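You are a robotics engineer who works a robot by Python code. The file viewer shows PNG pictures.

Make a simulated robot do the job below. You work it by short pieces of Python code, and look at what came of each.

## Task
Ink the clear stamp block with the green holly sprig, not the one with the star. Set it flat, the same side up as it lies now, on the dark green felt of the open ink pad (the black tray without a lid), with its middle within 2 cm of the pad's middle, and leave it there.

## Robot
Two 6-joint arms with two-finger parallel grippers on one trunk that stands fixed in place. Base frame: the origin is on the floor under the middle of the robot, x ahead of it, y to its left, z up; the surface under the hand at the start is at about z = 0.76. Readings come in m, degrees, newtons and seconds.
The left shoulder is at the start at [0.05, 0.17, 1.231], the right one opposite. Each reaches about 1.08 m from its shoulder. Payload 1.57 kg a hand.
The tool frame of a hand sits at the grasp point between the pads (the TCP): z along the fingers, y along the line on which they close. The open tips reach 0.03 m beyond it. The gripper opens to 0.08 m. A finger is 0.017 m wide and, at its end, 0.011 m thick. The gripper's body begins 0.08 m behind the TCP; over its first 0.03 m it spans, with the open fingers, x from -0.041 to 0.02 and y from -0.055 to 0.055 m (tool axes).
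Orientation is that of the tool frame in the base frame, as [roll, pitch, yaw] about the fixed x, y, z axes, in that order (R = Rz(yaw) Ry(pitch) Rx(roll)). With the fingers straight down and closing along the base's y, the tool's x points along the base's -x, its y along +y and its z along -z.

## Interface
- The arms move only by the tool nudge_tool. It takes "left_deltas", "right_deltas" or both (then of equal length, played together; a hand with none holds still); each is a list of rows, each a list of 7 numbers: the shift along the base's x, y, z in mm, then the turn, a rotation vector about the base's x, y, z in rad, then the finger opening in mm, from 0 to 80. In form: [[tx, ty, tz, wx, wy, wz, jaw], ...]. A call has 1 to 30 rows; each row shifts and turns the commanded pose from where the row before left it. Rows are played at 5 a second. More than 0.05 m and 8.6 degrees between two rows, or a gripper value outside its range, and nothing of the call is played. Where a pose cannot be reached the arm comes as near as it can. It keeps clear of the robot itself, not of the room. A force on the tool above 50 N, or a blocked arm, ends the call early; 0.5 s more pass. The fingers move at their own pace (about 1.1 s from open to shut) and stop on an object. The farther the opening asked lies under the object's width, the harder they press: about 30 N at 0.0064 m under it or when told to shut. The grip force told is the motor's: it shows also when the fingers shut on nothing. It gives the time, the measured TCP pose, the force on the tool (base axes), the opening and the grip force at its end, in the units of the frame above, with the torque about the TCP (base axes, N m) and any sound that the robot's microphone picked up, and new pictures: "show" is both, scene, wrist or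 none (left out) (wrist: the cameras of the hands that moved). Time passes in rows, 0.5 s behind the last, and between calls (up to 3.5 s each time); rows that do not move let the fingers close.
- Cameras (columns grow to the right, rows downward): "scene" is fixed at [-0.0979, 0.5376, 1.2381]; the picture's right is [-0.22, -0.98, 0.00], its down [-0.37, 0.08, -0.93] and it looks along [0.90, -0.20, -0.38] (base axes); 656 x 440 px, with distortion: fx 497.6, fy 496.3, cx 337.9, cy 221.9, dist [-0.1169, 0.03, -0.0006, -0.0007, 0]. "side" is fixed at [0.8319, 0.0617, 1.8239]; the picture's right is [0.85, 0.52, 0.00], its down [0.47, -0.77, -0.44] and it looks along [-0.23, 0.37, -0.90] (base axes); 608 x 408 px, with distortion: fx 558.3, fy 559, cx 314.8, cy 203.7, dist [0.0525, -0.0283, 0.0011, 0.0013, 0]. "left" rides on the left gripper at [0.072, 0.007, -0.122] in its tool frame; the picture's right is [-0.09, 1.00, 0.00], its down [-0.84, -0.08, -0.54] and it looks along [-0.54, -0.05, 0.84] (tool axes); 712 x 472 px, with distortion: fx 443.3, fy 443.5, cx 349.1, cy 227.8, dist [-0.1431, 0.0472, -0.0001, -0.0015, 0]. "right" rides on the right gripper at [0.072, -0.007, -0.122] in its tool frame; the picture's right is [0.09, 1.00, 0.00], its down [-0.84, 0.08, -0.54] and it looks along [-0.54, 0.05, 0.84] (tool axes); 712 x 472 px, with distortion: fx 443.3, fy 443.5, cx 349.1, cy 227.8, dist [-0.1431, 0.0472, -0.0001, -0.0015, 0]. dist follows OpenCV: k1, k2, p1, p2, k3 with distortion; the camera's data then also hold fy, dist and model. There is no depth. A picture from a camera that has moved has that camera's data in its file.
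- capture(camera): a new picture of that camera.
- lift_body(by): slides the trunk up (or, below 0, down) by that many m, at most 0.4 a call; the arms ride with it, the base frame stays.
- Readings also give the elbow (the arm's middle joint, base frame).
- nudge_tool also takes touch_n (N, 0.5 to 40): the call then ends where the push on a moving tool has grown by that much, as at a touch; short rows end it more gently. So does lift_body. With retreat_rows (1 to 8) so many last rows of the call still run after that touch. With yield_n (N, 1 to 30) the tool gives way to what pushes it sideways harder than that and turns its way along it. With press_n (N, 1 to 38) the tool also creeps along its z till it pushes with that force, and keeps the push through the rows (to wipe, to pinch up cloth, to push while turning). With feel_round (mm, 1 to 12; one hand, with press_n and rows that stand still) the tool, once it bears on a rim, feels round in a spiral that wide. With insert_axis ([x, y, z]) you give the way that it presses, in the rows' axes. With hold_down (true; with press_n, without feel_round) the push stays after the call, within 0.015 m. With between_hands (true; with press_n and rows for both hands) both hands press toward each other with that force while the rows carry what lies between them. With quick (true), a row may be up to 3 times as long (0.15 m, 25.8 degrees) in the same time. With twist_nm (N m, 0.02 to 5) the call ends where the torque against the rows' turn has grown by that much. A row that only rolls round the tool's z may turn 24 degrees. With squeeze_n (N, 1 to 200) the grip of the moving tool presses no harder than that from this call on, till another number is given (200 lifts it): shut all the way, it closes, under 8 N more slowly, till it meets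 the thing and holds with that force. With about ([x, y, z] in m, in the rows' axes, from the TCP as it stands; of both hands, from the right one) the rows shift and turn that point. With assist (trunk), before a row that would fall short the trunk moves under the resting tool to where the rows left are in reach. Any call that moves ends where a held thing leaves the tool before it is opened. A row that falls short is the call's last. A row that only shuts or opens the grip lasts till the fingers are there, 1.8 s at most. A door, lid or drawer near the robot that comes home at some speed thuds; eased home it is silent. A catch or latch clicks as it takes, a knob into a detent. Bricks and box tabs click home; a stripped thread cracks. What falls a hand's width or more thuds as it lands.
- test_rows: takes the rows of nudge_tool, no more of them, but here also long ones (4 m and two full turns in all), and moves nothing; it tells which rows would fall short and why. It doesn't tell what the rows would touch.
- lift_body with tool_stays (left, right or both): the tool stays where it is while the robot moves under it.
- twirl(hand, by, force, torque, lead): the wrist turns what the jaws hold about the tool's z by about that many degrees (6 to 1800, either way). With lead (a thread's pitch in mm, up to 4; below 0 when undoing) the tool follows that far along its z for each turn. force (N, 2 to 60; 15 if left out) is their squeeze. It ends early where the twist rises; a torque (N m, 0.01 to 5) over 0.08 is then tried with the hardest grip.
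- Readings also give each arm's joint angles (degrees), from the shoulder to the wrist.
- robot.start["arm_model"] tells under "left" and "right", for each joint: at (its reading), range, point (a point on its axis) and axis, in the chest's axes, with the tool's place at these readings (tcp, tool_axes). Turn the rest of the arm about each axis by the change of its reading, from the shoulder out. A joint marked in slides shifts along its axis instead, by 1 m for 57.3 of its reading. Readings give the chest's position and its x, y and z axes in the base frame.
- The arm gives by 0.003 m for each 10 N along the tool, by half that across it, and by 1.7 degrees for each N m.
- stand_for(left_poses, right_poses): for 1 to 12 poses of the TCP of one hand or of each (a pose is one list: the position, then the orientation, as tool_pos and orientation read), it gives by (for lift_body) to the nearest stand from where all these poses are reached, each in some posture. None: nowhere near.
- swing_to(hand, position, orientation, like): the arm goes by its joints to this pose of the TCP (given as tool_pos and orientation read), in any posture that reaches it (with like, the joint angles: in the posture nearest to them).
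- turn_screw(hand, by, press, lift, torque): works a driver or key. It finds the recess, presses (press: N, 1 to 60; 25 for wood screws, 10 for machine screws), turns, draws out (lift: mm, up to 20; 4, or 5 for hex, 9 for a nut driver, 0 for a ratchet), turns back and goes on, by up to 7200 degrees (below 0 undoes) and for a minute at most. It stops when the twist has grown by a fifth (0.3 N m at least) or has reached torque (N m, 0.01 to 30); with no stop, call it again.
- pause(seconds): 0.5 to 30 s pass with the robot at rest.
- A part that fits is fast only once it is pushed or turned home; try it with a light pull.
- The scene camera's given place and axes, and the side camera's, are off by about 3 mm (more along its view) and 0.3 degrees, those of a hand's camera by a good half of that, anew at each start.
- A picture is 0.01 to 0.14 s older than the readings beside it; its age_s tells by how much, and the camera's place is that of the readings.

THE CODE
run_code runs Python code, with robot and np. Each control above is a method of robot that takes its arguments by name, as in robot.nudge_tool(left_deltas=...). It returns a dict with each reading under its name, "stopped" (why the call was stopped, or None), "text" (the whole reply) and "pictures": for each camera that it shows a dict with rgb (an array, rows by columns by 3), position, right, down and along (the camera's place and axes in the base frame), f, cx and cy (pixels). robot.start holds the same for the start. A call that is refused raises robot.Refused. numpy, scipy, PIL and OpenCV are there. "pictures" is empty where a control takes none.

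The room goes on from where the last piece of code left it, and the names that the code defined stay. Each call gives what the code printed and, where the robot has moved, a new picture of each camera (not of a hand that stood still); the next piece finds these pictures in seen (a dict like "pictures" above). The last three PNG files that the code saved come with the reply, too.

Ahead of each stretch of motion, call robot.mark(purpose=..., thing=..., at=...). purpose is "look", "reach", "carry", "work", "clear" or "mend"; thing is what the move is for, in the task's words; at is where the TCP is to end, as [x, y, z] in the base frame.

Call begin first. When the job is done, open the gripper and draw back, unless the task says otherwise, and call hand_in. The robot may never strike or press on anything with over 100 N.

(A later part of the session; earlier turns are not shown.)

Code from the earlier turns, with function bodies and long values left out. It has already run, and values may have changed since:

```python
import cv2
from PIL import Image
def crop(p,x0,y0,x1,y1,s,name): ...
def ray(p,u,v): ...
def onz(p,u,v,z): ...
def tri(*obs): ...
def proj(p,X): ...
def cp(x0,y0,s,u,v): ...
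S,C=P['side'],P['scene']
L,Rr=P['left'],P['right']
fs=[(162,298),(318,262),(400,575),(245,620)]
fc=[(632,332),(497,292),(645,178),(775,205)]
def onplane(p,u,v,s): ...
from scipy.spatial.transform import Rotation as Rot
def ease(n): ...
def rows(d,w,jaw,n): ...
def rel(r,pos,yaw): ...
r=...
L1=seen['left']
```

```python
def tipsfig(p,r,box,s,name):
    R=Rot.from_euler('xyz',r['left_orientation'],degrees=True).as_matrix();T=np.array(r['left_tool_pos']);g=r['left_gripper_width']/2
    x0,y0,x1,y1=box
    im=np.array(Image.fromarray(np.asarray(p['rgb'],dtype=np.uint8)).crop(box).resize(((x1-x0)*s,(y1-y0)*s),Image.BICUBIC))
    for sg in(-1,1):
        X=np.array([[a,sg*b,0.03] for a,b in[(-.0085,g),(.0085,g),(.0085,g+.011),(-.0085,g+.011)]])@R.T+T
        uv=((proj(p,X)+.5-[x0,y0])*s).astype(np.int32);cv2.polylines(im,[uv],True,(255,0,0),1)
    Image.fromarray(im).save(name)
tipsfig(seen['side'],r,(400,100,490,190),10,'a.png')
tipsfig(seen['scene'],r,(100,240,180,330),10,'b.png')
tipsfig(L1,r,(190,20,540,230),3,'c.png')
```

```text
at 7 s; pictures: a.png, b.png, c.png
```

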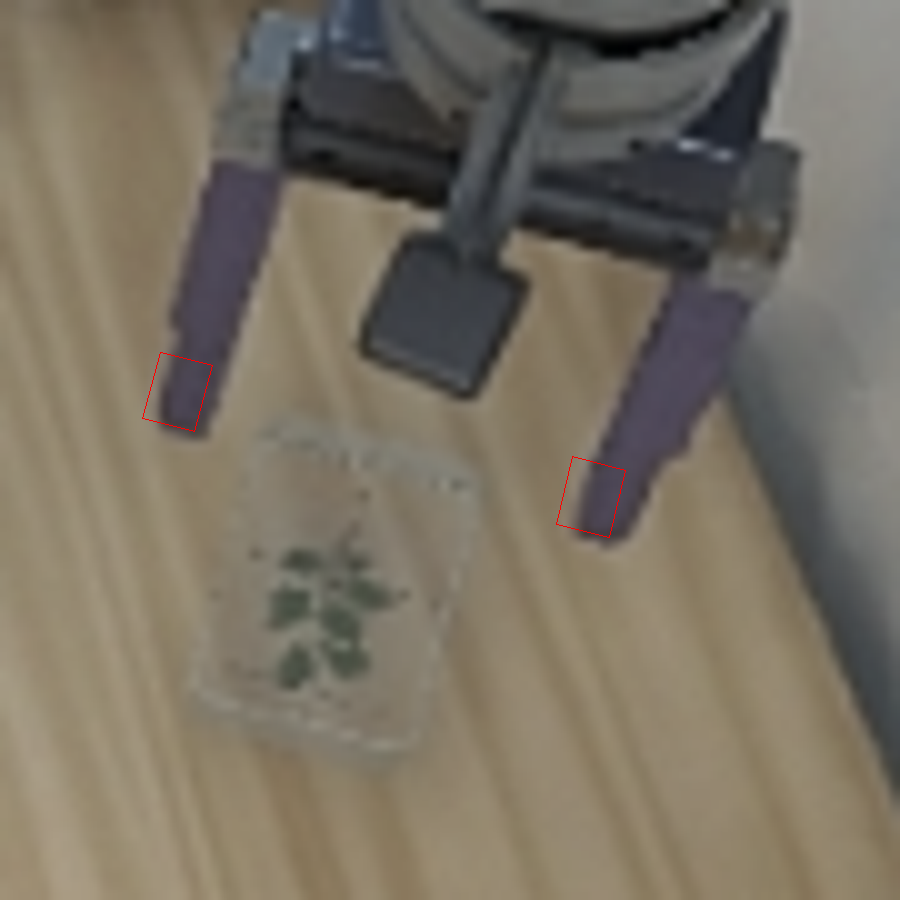

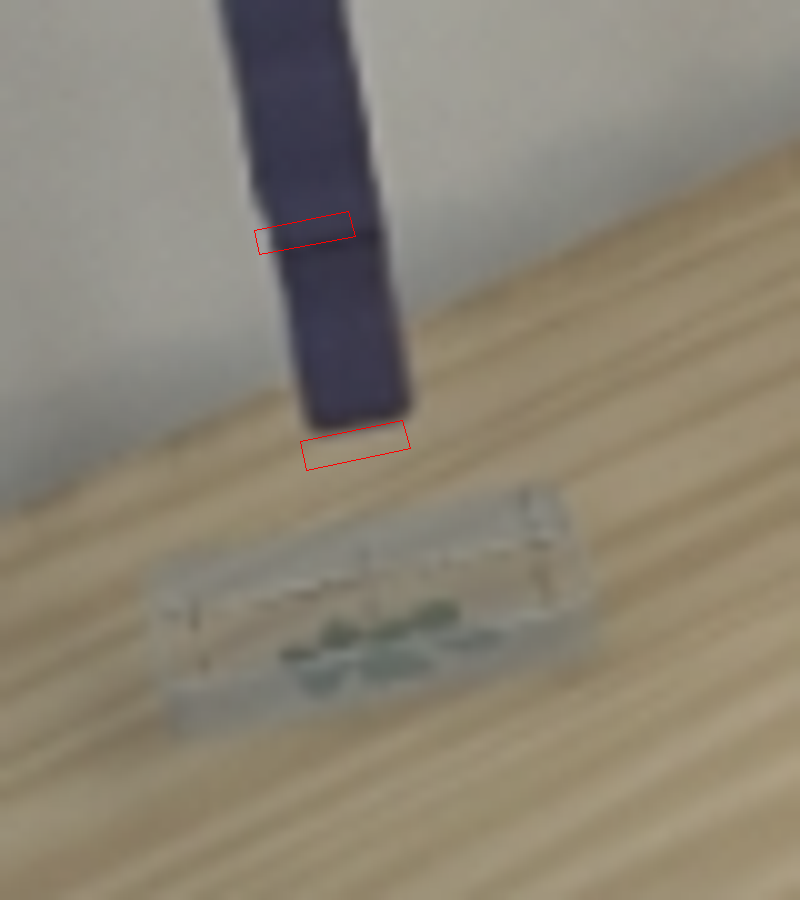

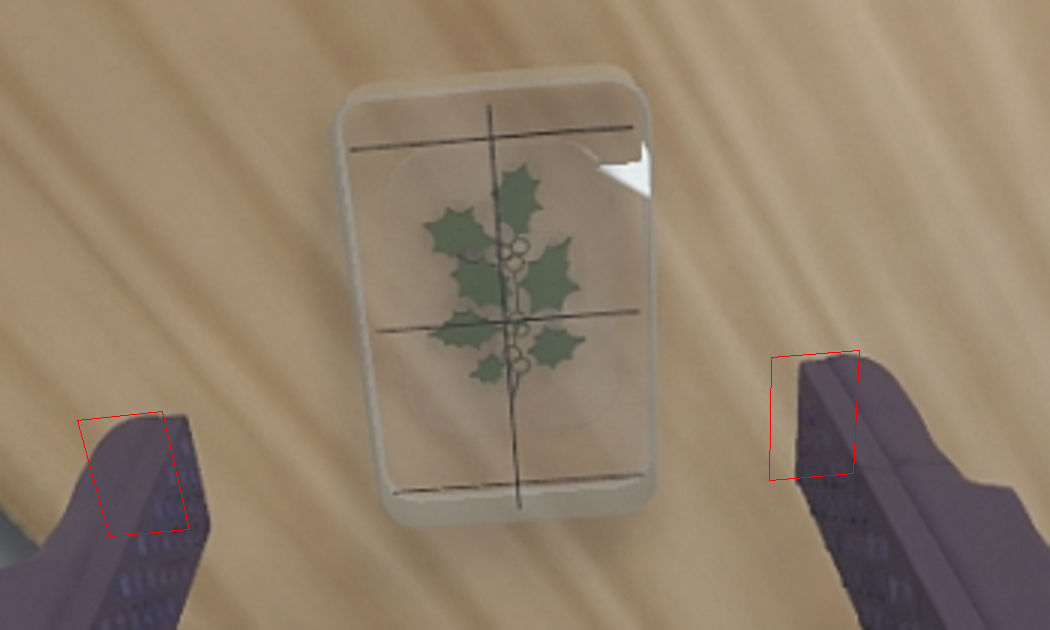

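```python
r1=r; S1,C1,R1=seen['side'],seen['scene'],seen['right']
def sheet(items,name,h=10,s=12,cols=5):
    tiles=[]
    for p,u,v in items:
        im=np.array(Image.fromarray(np.asarray(p['rgb'],dtype=np.uint8)).crop((int(u)-h,int(v)-h,int(u)+h,int(v)+h)).resize((2*h*s,2*h*s),Image.BICUBIC))
        c=(int((u-int(u)+h+.5)*s),int((v-int(v)+h+.5)*s));cv2.circle(im,c,2,(255,0,0),-1);cv2.putText(im,f'{u},{v}',(2,14),0,.5,(255,0,0));tiles.append(im)
    while len(tiles)%cols: tiles.append(tiles[0]*0)
    Image.fromarray(np.vstack([np.hstack(tiles[i:i+cols]) for i in range(0,len(tiles),cols)])).save(name)
sheet([(S,233,195),(S,298,183),(S,313,243),(S,244,258),(S,313,134),(C,341,405),(C,259,366),(C,315,322),(C,389,349),(C,172,393),(S,354,281),(S,215,304),(L,629,138),(L,538,28),(L,409,52),(C,317,288),(C,448,335),(L,583,239),(S,365,331),(L,508,293)],'a.png')
tipsfig(C,robot.start,(445,165,545,230),10,'b.png')
```

```text
at 7 s; pictures: a.png, b.png
```

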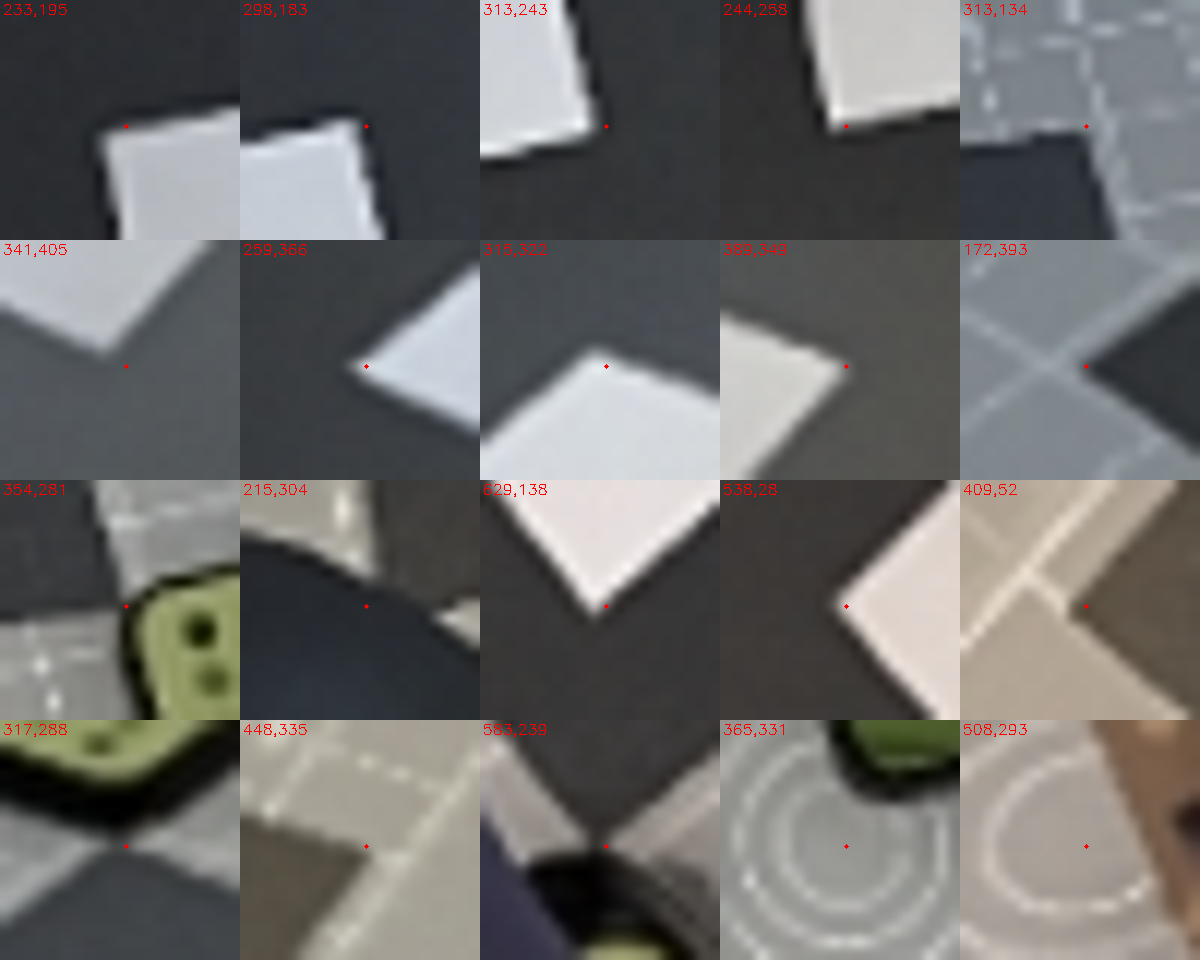

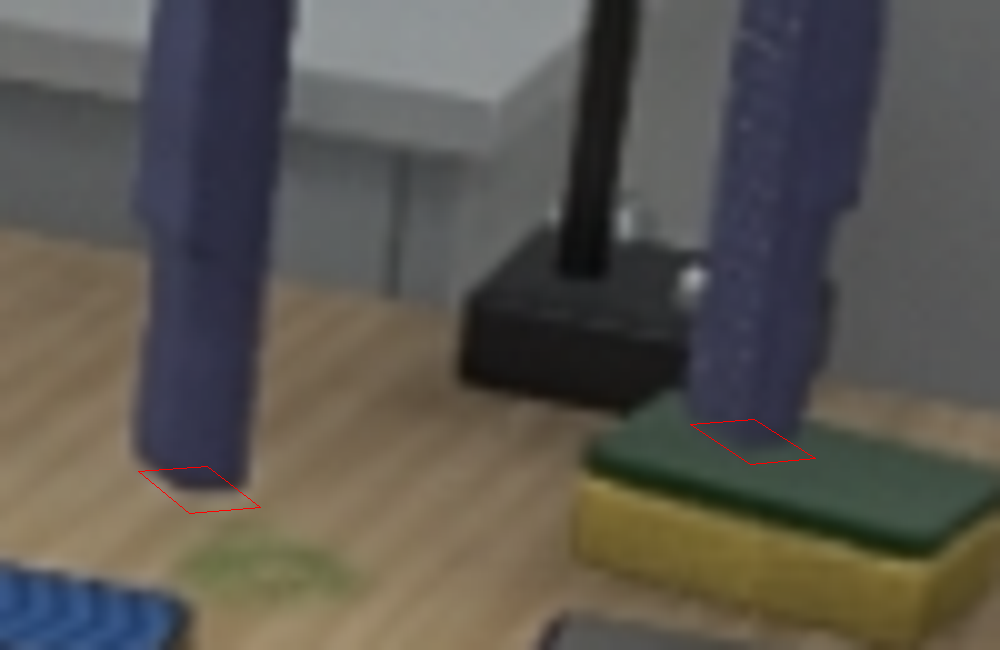

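```python
from scipy.optimize import least_squares
def adj(p,e):
    B=np.stack([p['right'],p['down'],p['along']],1);q=dict(p)
    q['position']=np.array(p['position'])+B@e[:3];B=B@Rot.from_rotvec(e[3:]).as_matrix()
    q['right'],q['down'],q['along']=B.T;return q
def tp(r,x,sg,ex=0,z=0.03):
    return Rot.from_euler('xyz',r['left_orientation'],degrees=True).apply([x,sg*(r['left_gripper_width']/2+ex),z])+r['left_tool_pos']
cams={'S':(S,0),'C':(C,1),'L':(L,2),'L1':(L1,2)}
mat=[[('S',231,195.6),('C',339.3,404.2)],[('S',297.3,182.3),('C',257.2,365.9)],[('S',312.3,243.4),('C',314.1,320.3),('L',628,139)],[('S',242.6,258.5),('C',389.5,349.2),('L',537,27.8)],[('S',312.8,134.3),('C',171.5,393.1)],[('C',316.5,287.6),('L',582.5,239.5),('S',354,281.2)],[('C',448.5,335.3),('L',407.6,52.2)],[('S',364.7,330.7),('L',507.3,292.7)]]
free={'h1':[('L1',*cp(280,25,6,497,368)),('S',*cp(400,125,12,355,500)),('C',*cp(100,270,12,567,408))],
'h2':[('L1',*cp(280,25,6,375,435)),('S',*cp(400,125,12,417,492)),('C',*cp(100,270,12,525,378))],
'h3':[('L1',*cp(280,25,6,558,527)),('S',*cp(400,125,12,345,427)),('C',*cp(100,270,12,470,438))],
'top':[('L1',*cp(280,25,6,470,613)),('S',*cp(400,125,12,405,398)),('C',*cp(100,270,12,442,343))]}
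for i,(a,b) in enumerate(zip(fs,fc)): free['f%d'%i]=[('S',*cp(295,265,8,*a)),('C',*cp(285,245,8,*b))]
known=[(tp(r1,.0085,-1),'L1',*cp(190,20,3,187,414)),(tp(r1,-.0085,-1),'L1',*cp(190,20,3,211,527)),(tp(r1,.0085,1),'L1',*cp(190,20,3,799,361)),(tp(r1,-.0085,1),'L1',*cp(190,20,3,795,480)),
(tp(r1,.0085,1),'S',*cp(400,100,10,207,440)),(tp(r1,.0085,-1),'S',*cp(400,100,10,575,536)),
(tp(r1,0,1,.006),'C',*cp(100,240,10,362,428)),(tp(robot.start,.0085,1),'C',*cp(445,165,10,247,488)),(tp(robot.start,.0085,-1),'C',*cp(445,165,10,745,450))]
X0=[tri(*[(cams[c][0],u,v) for c,u,v in o])[0] for o in mat];F0=[tri(*[(cams[c][0],u,v) for c,u,v in o])[0] for o in free.values()]
def unpack(x): return x[:18].reshape(3,6),x[18],x[19:19+2*len(mat)].reshape(-1,2),x[19+2*len(mat):].reshape(-1,3)
def res(x):
    E,z,M,F=unpack(x);cc={k:adj(p,E[i]) for k,(p,i) in cams.items()};o=[]
    sg=np.array([.003,.003,.005,.005,.005,.005]);o+=[E[0]/sg,E[1]/sg,E[2]/sg/.6]
    for m,ob in zip(M,mat):
        for c,u,v in ob:o.append((proj(cc[c],[*m,z])[0]-[u,v])/(1.2 if c[0]=='L' else .4))
    for f,ob in zip(F,free.values()):
        for c,u,v in ob:o.append((proj(cc[c],f)[0]-[u,v])/(2 if c[0]=='L' else .7))
    for X,c,u,v in known:o.append((proj(cc[c],X)[0]-[u,v])/1.)
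    return np.concatenate(o)
sol=least_squares(res,np.r_[np.zeros(18),.763,np.array(X0)[:,:2].ravel(),np.ravel(F0)],x_scale=.01)
E,zm,M,F=unpack(sol.x);sd=np.sqrt(np.diag(np.linalg.inv(sol.jac.T@sol.jac)))
print(sol.cost,E,zm,sd[18]);print(dict(zip(free,F)),unpack(sd)[3]);print('felt mid',F[4:].mean(0))
```

```text
12.483681020638345 [[-0.0017 -0.0001  0.0001  0.0019 -0.001   0.0003]
 [ 0.0005  0.0023 -0.0048 -0.0017 -0.     -0.0034]
 [-0.0035 -0.0006 -0.     -0.0028  0.0018  0.0015]] 0.7620841542444279 0.001101615873462468
{'h1': array([0.7223, 0.7113, 0.7586]), 'h2': array([0.7315, 0.7184, 0.7592]), 'h3': array([0.7146, 0.7241, 0.7592]), 'top': array([0.722 , 0.7278, 0.772 ]), 'f0': array([0.6716, 0.3161, 0.7783]), 'f1': array([0.6985, 0.3426, 0.7776]), 'f2': array([0.7529, 0.2902, 0.7742]), 'f3': array([0.728 , 0.2628, 0.776 ])} [[0.0009 0.001  0.0019]
 [0.0009 0.001  0.0019]
 [0.0009 0.001  0.0019]
 [0.0008 0.001  0.0019]
 [0.0015 0.0011 0.0019]
 [0.0015 0.0011 0.0019]
 [0.0015 0.0012 0.002 ]
 [0.0015 0.0012 0.002 ]]
felt mid [0.7128 0.3029 0.7765]
at 7 s; pictures: none, as the robot has not moved
```

```python
robot.mark(purpose='reach',thing='clear stamp block with the green holly sprig',at=[0.7225,0.727,0.792])
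r=robot.lift_body(by=0.792-r1['left_tool_pos'][2],touch_n=4);print(r['text'])
```

```text
time: 11.6
left_tool_pos: [0.7238, 0.7256, 0.7927]
left_orientation: [-179.7, -0.2, -75.9]
left_ft_force: [0.8, -0.3, -0.1]
left_ft_torque: [-0.01, 0.02, 0.0]
left_gripper_width: 0.0761
left_grip_force: 0.1
left_joint angles: [39.5, 0.0, 13.5, 13.5, 0.2, -89.8, 64.5]
left_elbow: [0.6474, 0.6603, 1.016]
right_tool_pos: [0.6238, -0.1692, 0.7934]
right_orientation: [-180.0, -0.1, -180.0]
right_ft_force: [0.1, 0.1, -0.2]
right_ft_torque: [-0.01, -0.01, -0.02]
right_gripper_width: 0.0801
right_grip_force: 0.0
right_joint angles: [0.0, 0.0, 3.7, 6.2, 0.0, -90.0, 0.0]
right_elbow: [0.5221, -0.1714, 1.0172]
trunk travel left (down, up): [-0.519, 0.451]
chest position: [0.001, 0.0003, 1.0131]
chest axes: [[1.0, 0.0, -0.0006], [0.0, 1.0, -0.0008], [0.0006, 0.0008, 1.0]]
at 12 s; pictures: scene, right, left, side
```

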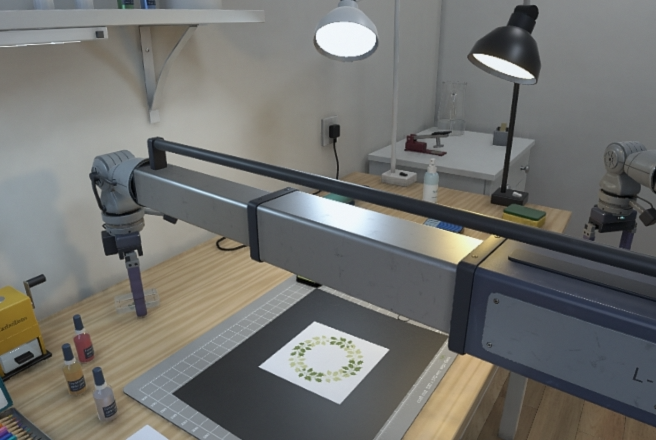

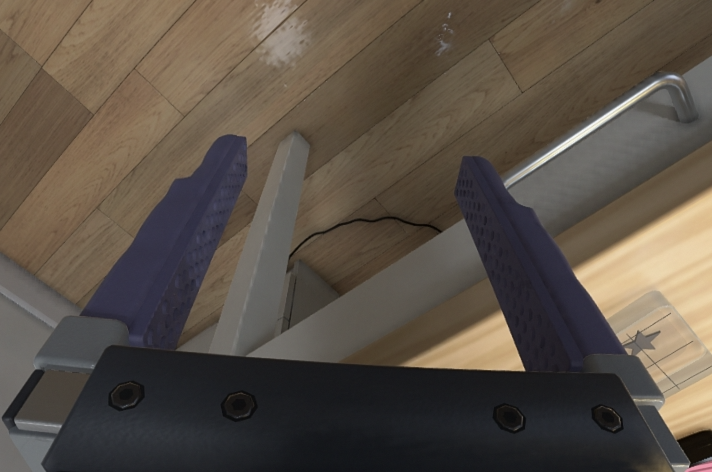

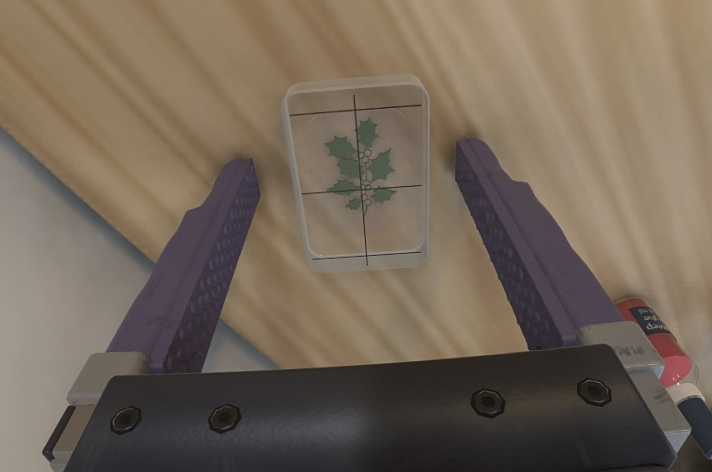

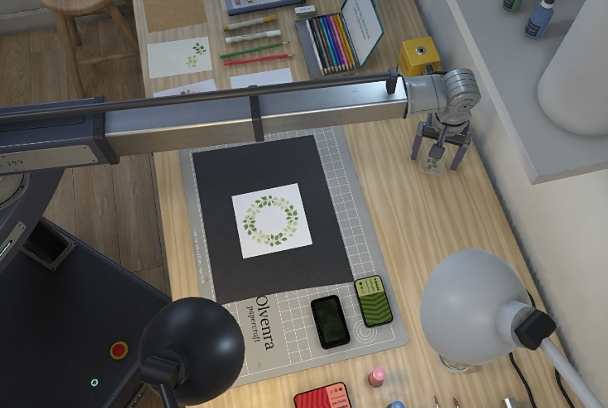

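```python
L2=seen['left'];r2=r
a1,a2=adj(L1,E[2]),adj(L2,E[2])
print('top',tri((a1,*cp(280,25,6,470,613)),(a2,361,189.3)))
print('leaf',tri((a1,*cp(280,25,6,497,368)),(a2,366.5,132)))
tipsfig(adj(seen['scene'],E[1]),r,(100,260,180,335),10,'b.png')
tipsfig(a2,r,(200,60,520,290),3,'c.png')
```

```text
top (array([0.7225, 0.7264, 0.7776]), [0.0001, 0.0001])
leaf (array([0.7229, 0.7097, 0.7656]), [0.0002, 0.0002])
at 12 s; pictures: b.png, c.png
```

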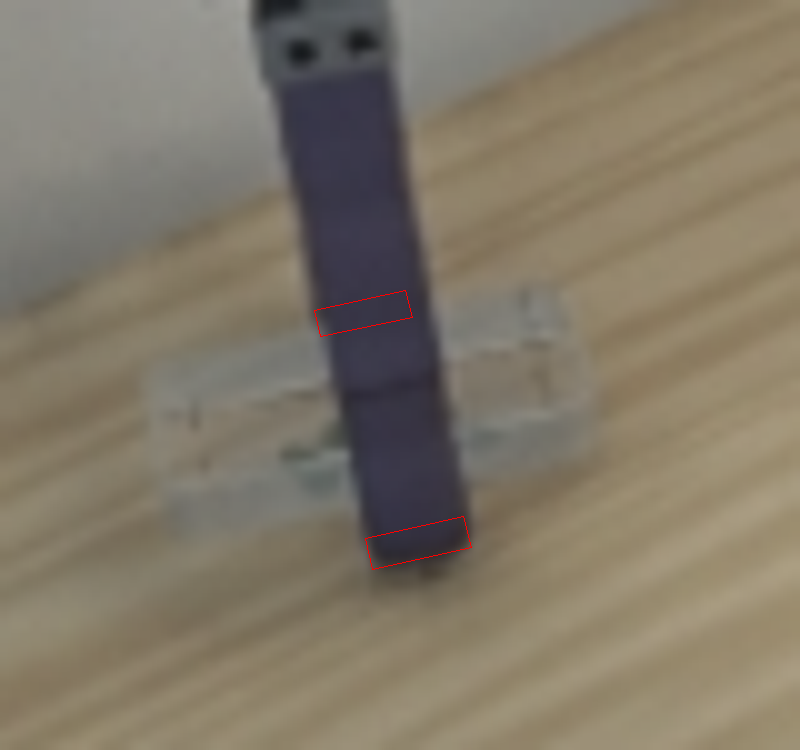

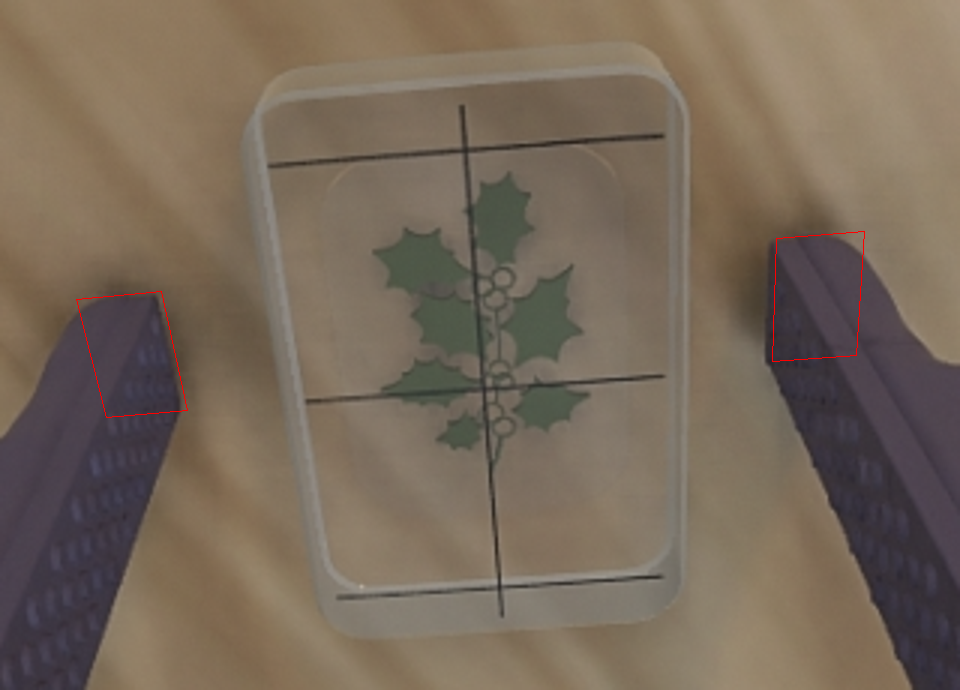

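```python
robot.mark(purpose='reach',thing='clear stamp block with the green holly sprig',at=[0.7235,0.726,0.7927])
r=robot.nudge_tool(left_deltas=[[0,0,0,0,0,0,0]],squeeze_n=15);print(r['text'])
if 0.042<r['left_gripper_width']<0.056:
    robot.mark(purpose='carry',thing='clear stamp block with the green holly sprig',at=[0.7235,0.726,0.843])
    r=robot.lift_body(by=0.05);print(r['text'])
```

```text
time: 13.6
left_tool_pos: [0.7241, 0.7257, 0.7927]
left_orientation: [-179.8, 0.1, -76.0]
left_ft_force: [-1.0, -0.2, 0.8]
left_mean force: [0.07, 0.22, 0.07]
left_ft_torque: [-0.02, 0.01, 0.0]
left_gripper_width: 0.0493
left_grip_force: 14.9
left_joint angles: [39.4, 0.0, 13.5, 13.5, 0.1, -89.8, 64.5]
left_elbow: [0.6487, 0.6572, 1.0158]
right_tool_pos: [0.6237, -0.1692, 0.7934]
right_orientation: [-180.0, -0.1, -180.0]
right_ft_force: [-0.4, 0.2, 0.0]
right_mean force: [0.02, -0.15, -0.03]
right_ft_torque: [-0.03, 0.01, 0.04]
right_gripper_width: 0.0801
right_grip_force: 0.1
right_joint angles: [0.0, 0.0, 3.7, 6.2, 0.0, -90.0, 0.0]
right_elbow: [0.5221, -0.1714, 1.0172]
left joints allow a turn about the tool's z of: [230.0, -100.0]
trunk travel left (down, up): [-0.519, 0.451]
chest position: [0.001, 0.0003, 1.0131]
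chest axes: [[1.0, 0.0, -0.0006], [0.0, 1.0, -0.0008], [0.0006, 0.0008, 1.0]]
time: 14.6
left_tool_pos: [0.724, 0.7242, 0.8428]
left_orientation: [-179.8, 0.1, -76.0]
left_ft_force: [0.0, -0.8, -0.4]
left_ft_torque: [-0.03, -0.01, -0.01]
left_gripper_width: 0.0494
left_grip_force: 14.3
left_joint angles: [39.4, 0.0, 13.5, 13.5, 0.1, -89.8, 64.5]
left_elbow: [0.6487, 0.6606, 1.0652]
right_tool_pos: [0.623, -0.1702, 0.8446]
right_orientation: [-179.9, -0.1, -180.0]
right_ft_force: [0.2, 0.1, 0.8]
right_ft_torque: [-0.01, -0.01, 0.0]
right_gripper_width: 0.0801
right_grip_force: 0.1
right_joint angles: [0.0, 0.0, 3.7, 6.2, 0.0, -90.0, 0.0]
right_elbow: [0.5225, -0.1715, 1.064]
trunk travel left (down, up): [-0.569, 0.401]
chest position: [0.0006, 0.0017, 1.0648]
chest axes: [[1.0, 0.0, -0.0005], [0.0, 1.0, -0.0008], [0.0005, 0.0008, 1.0]]
at 15 s; pictures: scene, right, left, side
```

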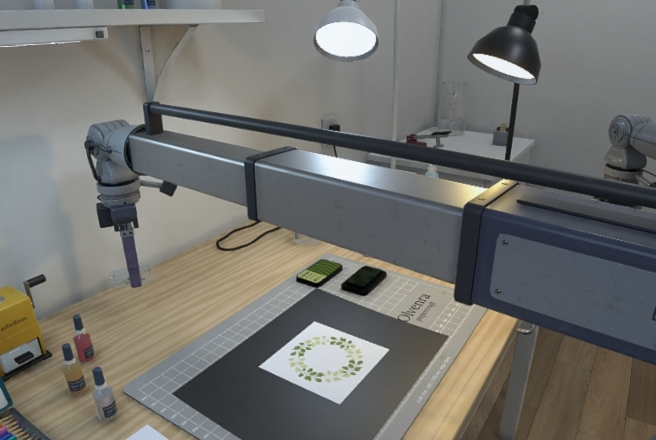

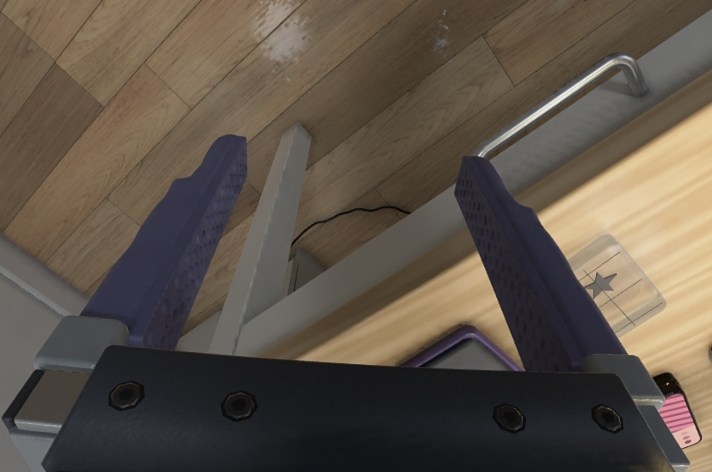

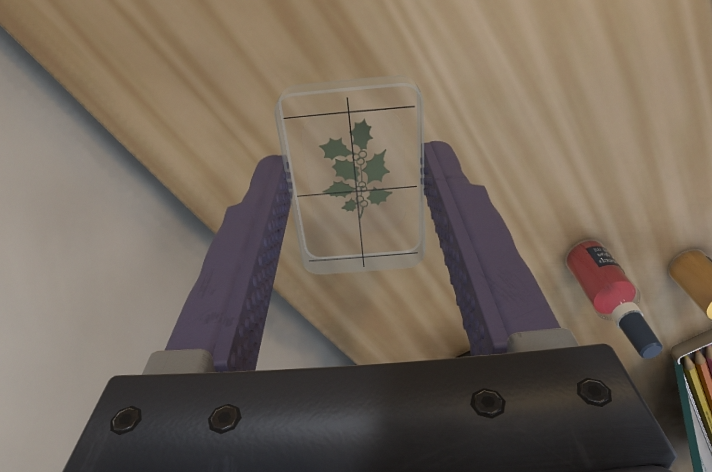

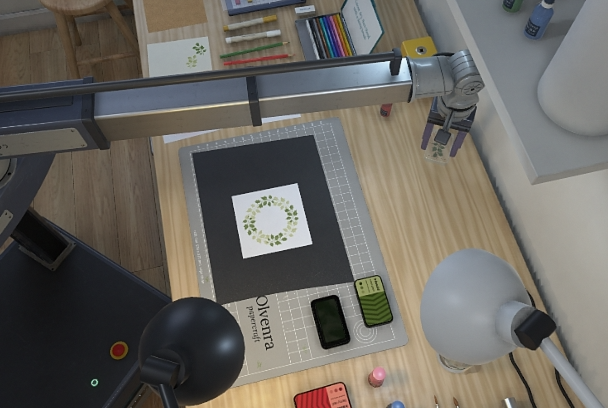

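```python
robot.mark(purpose='carry',thing='clear stamp block with the green holly sprig',at=[0.713,0.3025,0.843])
d,w=rel(r,[0.713,0.3025],-44)
lr=rows(d,[0,0,w[2]],0,16)
t=robot.test_rows(left_deltas=lr)['text'];print(t)
if t.startswith('every'):
    r=robot.nudge_tool(left_deltas=lr);print(r['text'])
```

```text
every row is in reach
time: 17.3
left_tool_pos: [0.7195, 0.5126, 0.8432]
left_orientation: [-179.8, 0.0, -60.1]
left_ft_force: [0.6, -0.5, 0.8]
left_ft_torque: [-0.02, -0.01, 0.0]
left_gripper_width: 0.0154
left_grip_force: 0.0
left_joint angles: [27.0, 0.0, 10.0, 10.0, -0.1, -89.8, 93.0]
left_elbow: [0.6288, 0.4616, 1.0662]
right_tool_pos: [0.6227, -0.1703, 0.8437]
right_orientation: [-180.0, -0.1, -180.0]
right_ft_force: [-0.2, 0.1, 0.3]
right_ft_torque: [0.0, -0.02, -0.03]
right_gripper_width: 0.0801
right_grip_force: 0.1
right_joint angles: [0.0, 0.0, 3.7, 6.2, 0.0, -90.0, 0.0]
right_elbow: [0.5225, -0.1715, 1.064]
left joints allow a turn about the tool's z of: [260.0, -80.0]
trunk travel left (down, up): [-0.57, 0.4]
chest position: [0.0011, 0.0006, 1.0635]
chest axes: [[1.0, -0.0001, -0.0005], [0.0001, 1.0, -0.0005], [0.0005, 0.0005, 1.0]]
stopped in row 9 (left hand): the held thing left the tool; the commanded pose is now the measured one
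at 18 s; pictures: scene, left, side
```

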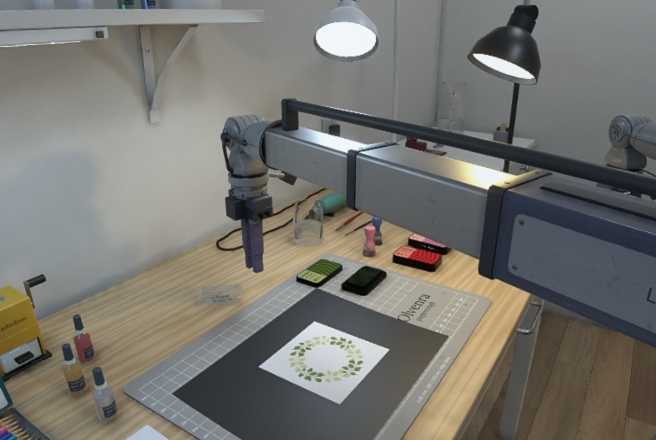

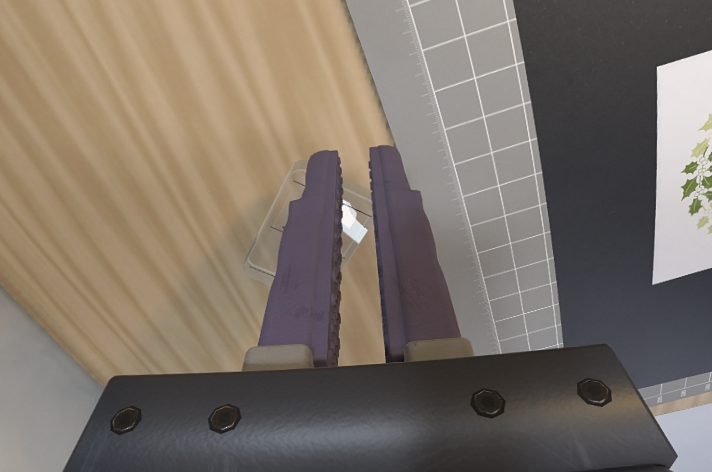

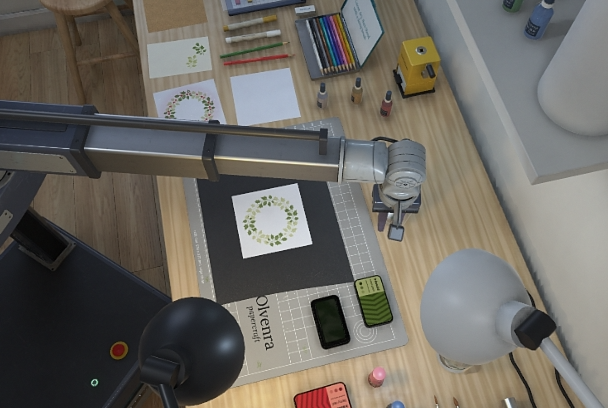

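```python
r3=r
L3,C3,S3=adj(seen['left'],E[2]),adj(seen['scene'],E[1]),adj(seen['side'],E[0])
crop(L3,230,135,410,305,6,'a.png');crop(C3,180,265,260,325,12,'b.png')
for uv in [(297,158),(243,268),(374,200),(293,180),(271,227),(249,264),(371,217)]: print(uv,onz(L3,*uv,0.775))
```

```text
(297, 158) [0.7372 0.5329 0.775 ]
(243, 268) [0.7408 0.6057 0.775 ]
(374, 200) [0.6949 0.5381 0.775 ]
(293, 180) [0.7348 0.5444 0.775 ]
(271, 227) [0.7356 0.574  0.775 ]
(249, 264) [0.7387 0.6016 0.775 ]
(371, 217) [0.692  0.5475 0.775 ]
at 18 s; pictures: a.png, b.png
```

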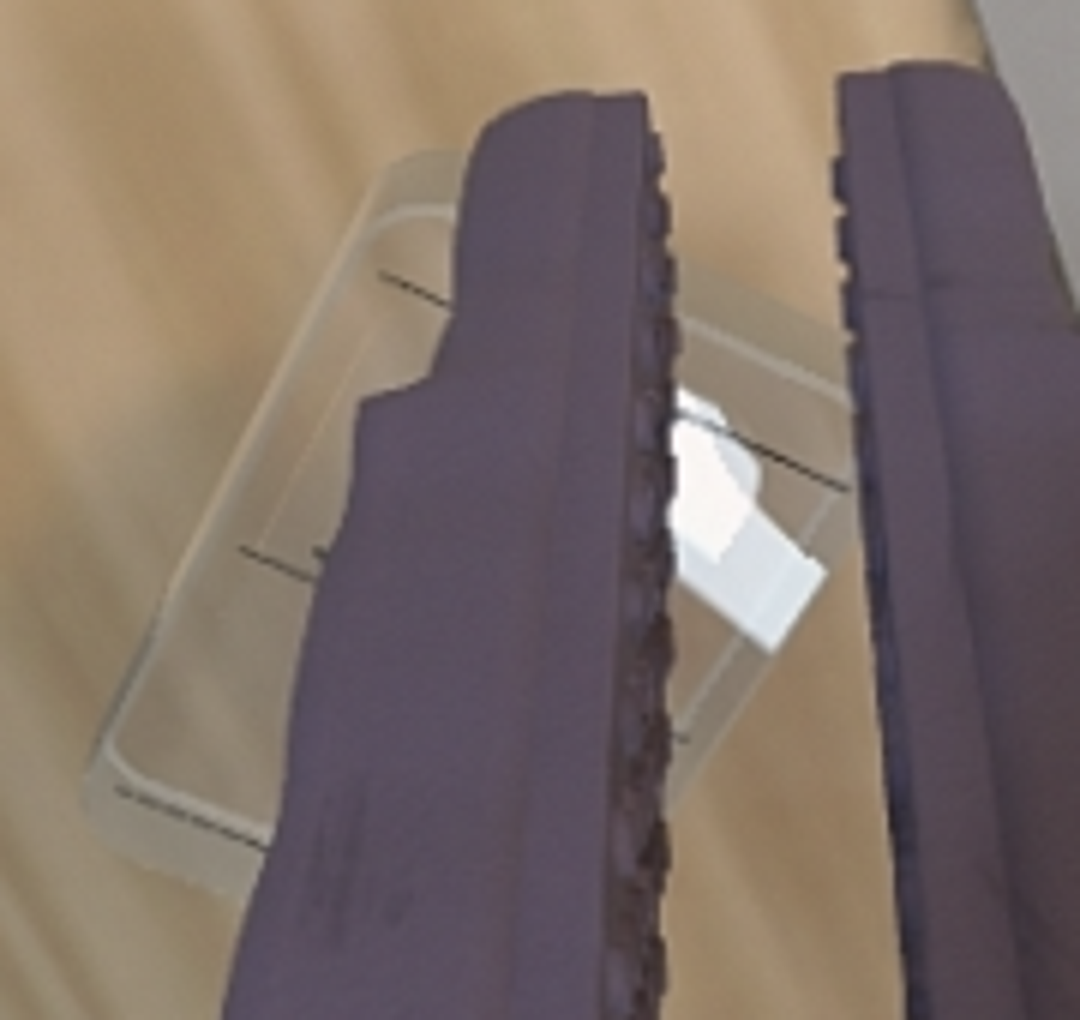

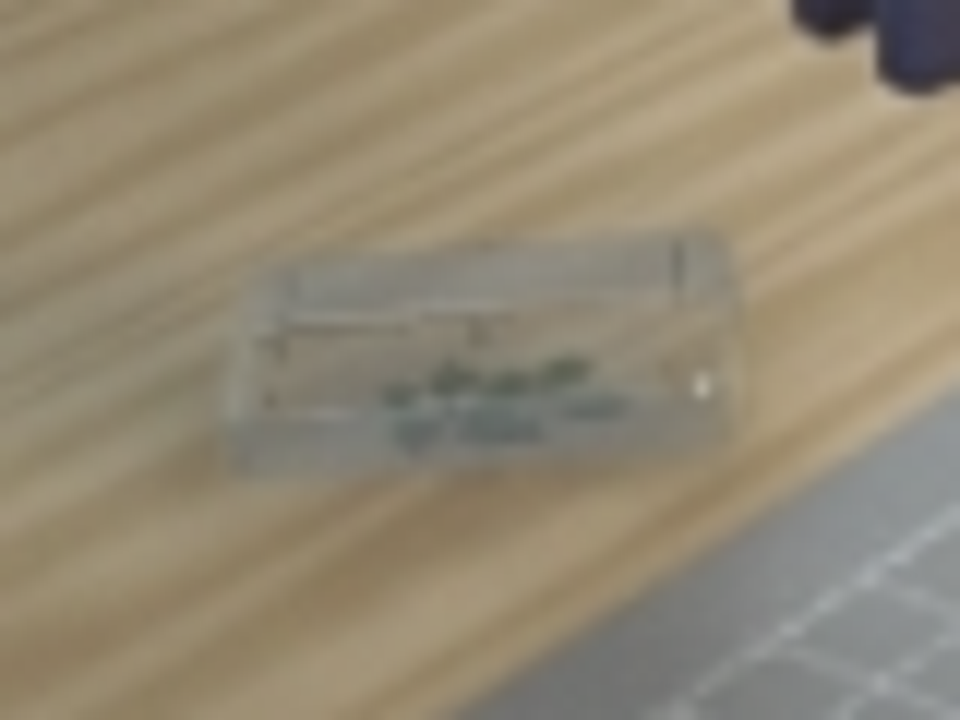

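```python
print('mat edge',onz(L3,385,120,0.761),onz(L3,347,5,0.761))
robot.mark(purpose='mend',thing='clear stamp block with the green holly sprig',at=[0.7154,0.5742,0.843])
d,w=rel(r,[0.7154,0.5742],-94)
lr=rows(d,[0,0,w[2]],70,7)
r=robot.nudge_tool(left_deltas=lr);print(r['text'])
```

```text
mat edge [0.7054 0.5036 0.761 ] [0.743  0.4645 0.761 ]
time: 19.6
left_tool_pos: [0.715, 0.5747, 0.8442]
left_orientation: [179.8, 0.0, -93.9]
left_ft_force: [-0.1, -0.1, 0.0]
left_ft_torque: [-0.04, 0.04, 0.0]
left_gripper_width: 0.0703
left_grip_force: 0.1
left_joint angles: [31.2, 0.0, 10.8, 10.8, 0.0, -90.0, 54.8]
left_elbow: [0.6284, 0.5211, 1.0632]
right_tool_pos: [0.6228, -0.1701, 0.8437]
right_orientation: [-180.0, -0.1, -180.0]
right_ft_force: [0.4, 0.4, 0.0]
right_ft_torque: [-0.02, 0.02, 0.01]
right_gripper_width: 0.0801
right_grip_force: 0.0
right_joint angles: [0.0, 0.0, 3.7, 6.2, 0.0, -90.0, 0.0]
right_elbow: [0.5225, -0.1715, 1.064]
left joints allow a turn about the tool's z of: [220.0, -110.0]
trunk travel left (down, up): [-0.57, 0.4]
chest position: [0.0011, 0.0007, 1.0635]
chest axes: [[1.0, 0.0, -0.0006], [0.0, 1.0, -0.0006], [0.0006, 0.0006, 1.0]]
at 20 s; pictures: scene, left, side
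```

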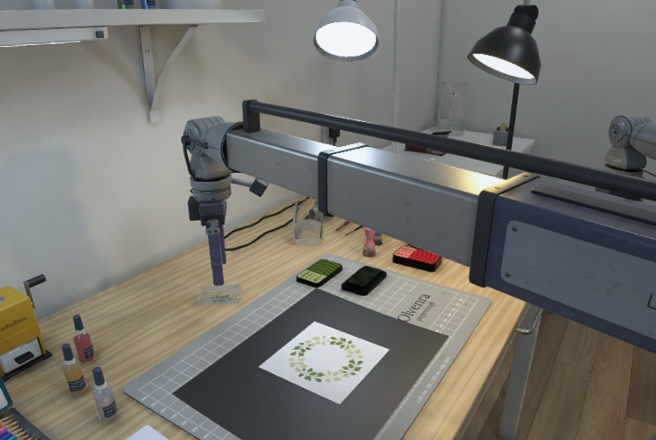

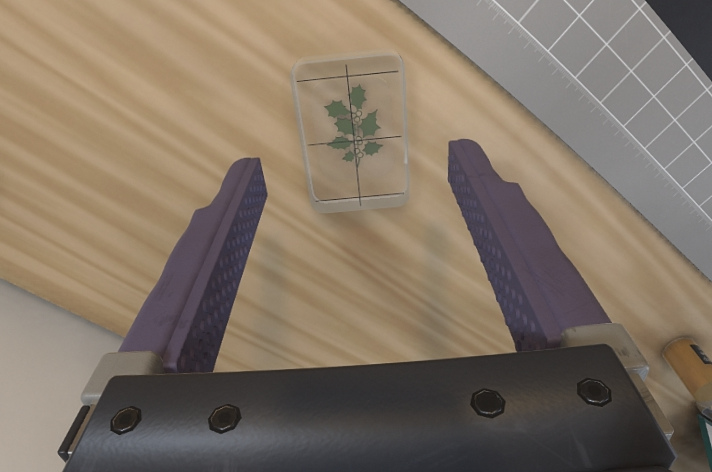

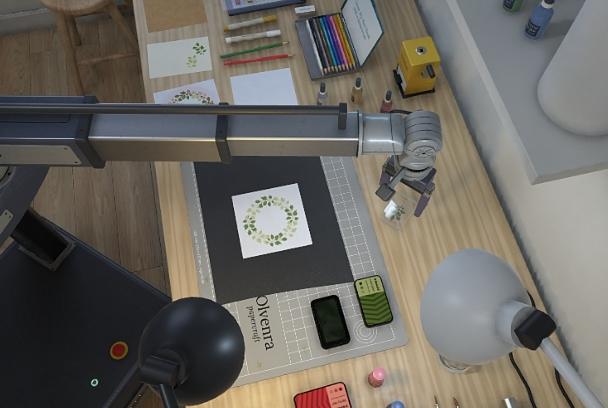

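```python
L4=adj(seen['left'],E[2])
c=onz(L4,354.5,140.5,0.775);print(c,onz(L4,346,64,0.775),onz(L4,360,205,0.775))
robot.mark(purpose='mend',thing='clear stamp block with the green holly sprig',at=[0.715,0.5747,0.791])
if np.linalg.norm(c[:2]-r['left_tool_pos'][:2])<0.004:
    r=robot.lift_body(by=0.7912-r['left_tool_pos'][2],touch_n=3);print(r['text'])
```

```text
[0.7144 0.5765 0.775 ] [0.7126 0.542  0.775 ] [0.717  0.6104 0.775 ]
time: 23.5
left_tool_pos: [0.7173, 0.5725, 0.7902]
left_orientation: [179.8, 0.1, -93.9]
left_ft_force: [0.3, 0.5, 0.0]
left_ft_torque: [0.01, 0.0, 0.0]
left_gripper_width: 0.0703
left_grip_force: 0.0
left_joint angles: [31.2, 0.0, 10.8, 10.8, -0.1, -90.0, 54.9]
left_elbow: [0.6253, 0.5206, 1.0111]
right_tool_pos: [0.6229, -0.1691, 0.791]
right_orientation: [-180.0, -0.1, -180.0]
right_ft_force: [-0.3, 1.5, 0.2]
right_ft_torque: [0.01, -0.02, 0.02]
right_gripper_width: 0.0801
right_grip_force: 0.0
right_joint angles: [0.0, 0.0, 3.7, 6.2, 0.0, -90.0, 0.0]
right_elbow: [0.5217, -0.168, 1.0122]
trunk travel left (down, up): [-0.517, 0.453]
chest position: [0.0009, 0.0003, 1.0106]
chest axes: [[1.0, 0.0, -0.0006], [0.0, 1.0, -0.0006], [0.0006, 0.0006, 1.0]]
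at 23 s; pictures: scene, right, left, side
```

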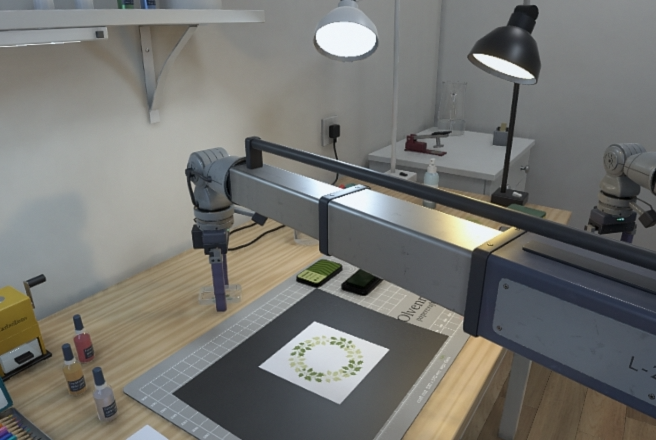

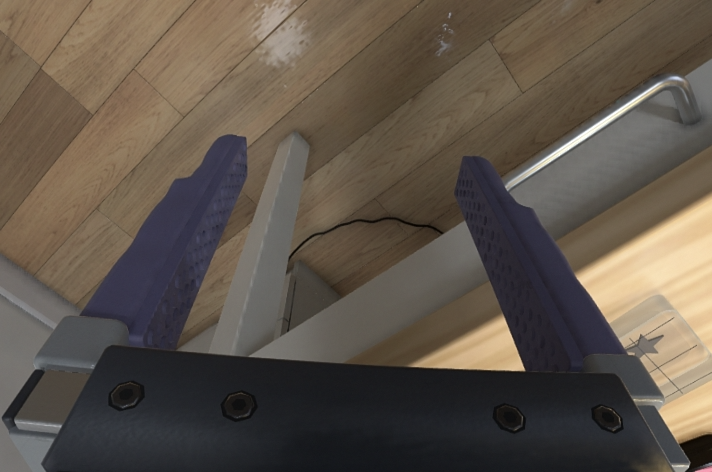

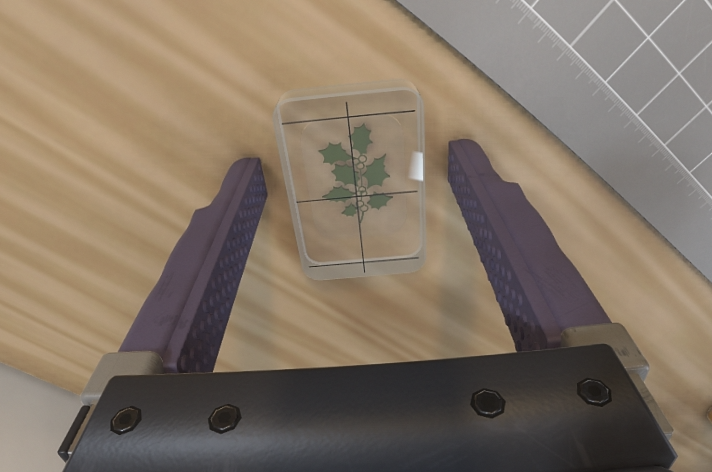

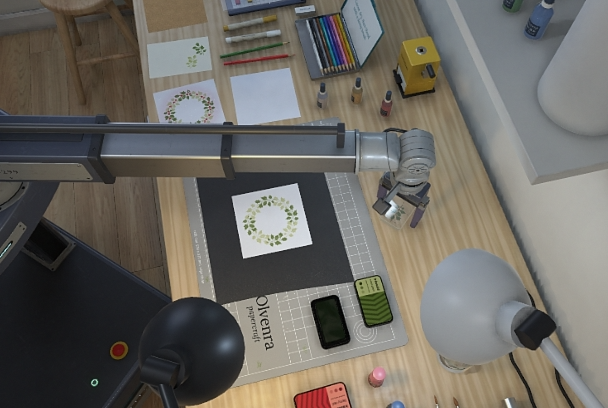

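```python
zg=r['left_tool_pos'][2]
robot.mark(purpose='mend',thing='clear stamp block with the green holly sprig',at=[0.716,0.574,0.791])
r=robot.nudge_tool(left_deltas=[[0,0,0,0,0,0,0]],squeeze_n=200);print(r['text'])
if 0.042<r['left_gripper_width']<0.056:
    robot.mark(purpose='carry',thing='clear stamp block with the green holly sprig',at=[0.716,0.574,0.831])
    r=robot.lift_body(by=0.04);print(r['text'])
```

```text
time: 24.8
left_tool_pos: [0.7175, 0.5725, 0.7902]
left_orientation: [179.9, -0.1, -93.9]
left_ft_force: [0.3, 1.4, 0.2]
left_mean force: [-0.04, 0.2, 0.41]
left_ft_torque: [0.03, 0.01, -0.04]
left_gripper_width: 0.0488
left_grip_force: 30.5
left_joint angles: [31.2, 0.0, 10.8, 10.8, 0.1, -90.0, 54.9]
left_elbow: [0.6253, 0.5206, 1.0111]
right_tool_pos: [0.6229, -0.1691, 0.791]
right_orientation: [-180.0, -0.1, -180.0]
right_ft_force: [0.5, 0.3, -0.8]
right_mean force: [0.0, -0.08, 0.15]
right_ft_torque: [0.01, 0.03, 0.0]
right_gripper_width: 0.0801
right_grip_force: 0.1
right_joint angles: [0.0, 0.0, 3.7, 6.2, 0.0, -90.0, 0.0]
right_elbow: [0.5217, -0.168, 1.0122]
left joints allow a turn about the tool's z of: [220.0, -110.0]
trunk travel left (down, up): [-0.517, 0.453]
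chest position: [0.0009, 0.0003, 1.0106]
chest axes: [[1.0, 0.0, -0.0006], [0.0, 1.0, -0.0006], [0.0006, 0.0006, 1.0]]
time: 25.9
left_tool_pos: [0.715, 0.574, 0.8298]
left_orientation: [-179.9, 0.0, -93.9]
left_ft_force: [0.4, 0.3, -0.8]
left_ft_torque: [0.03, 0.0, 0.01]
left_gripper_width: 0.0488
left_grip_force: 29.4
left_joint angles: [31.2, 0.0, 10.8, 10.8, 0.1, -90.0, 54.9]
left_elbow: [0.6318, 0.5207, 1.0507]
right_tool_pos: [0.6228, -0.1703, 0.8305]
right_orientation: [-180.0, -0.1, -180.0]
right_ft_force: [-0.5, -0.3, -0.5]
right_ft_torque: [0.03, 0.01, -0.02]
right_gripper_width: 0.0801
right_grip_force: 0.1
right_joint angles: [0.0, 0.0, 3.7, 6.2, 0.0, -90.0, 0.0]
right_elbow: [0.5232, -0.1694, 1.0499]
trunk travel left (down, up): [-0.557, 0.413]
chest position: [0.0008, 0.0002, 1.0501]
chest axes: [[1.0, 0.0, -0.0007], [0.0, 1.0, -0.0006], [0.0007, 0.0006, 1.0]]
at 26 s; pictures: scene, right, left, side
```

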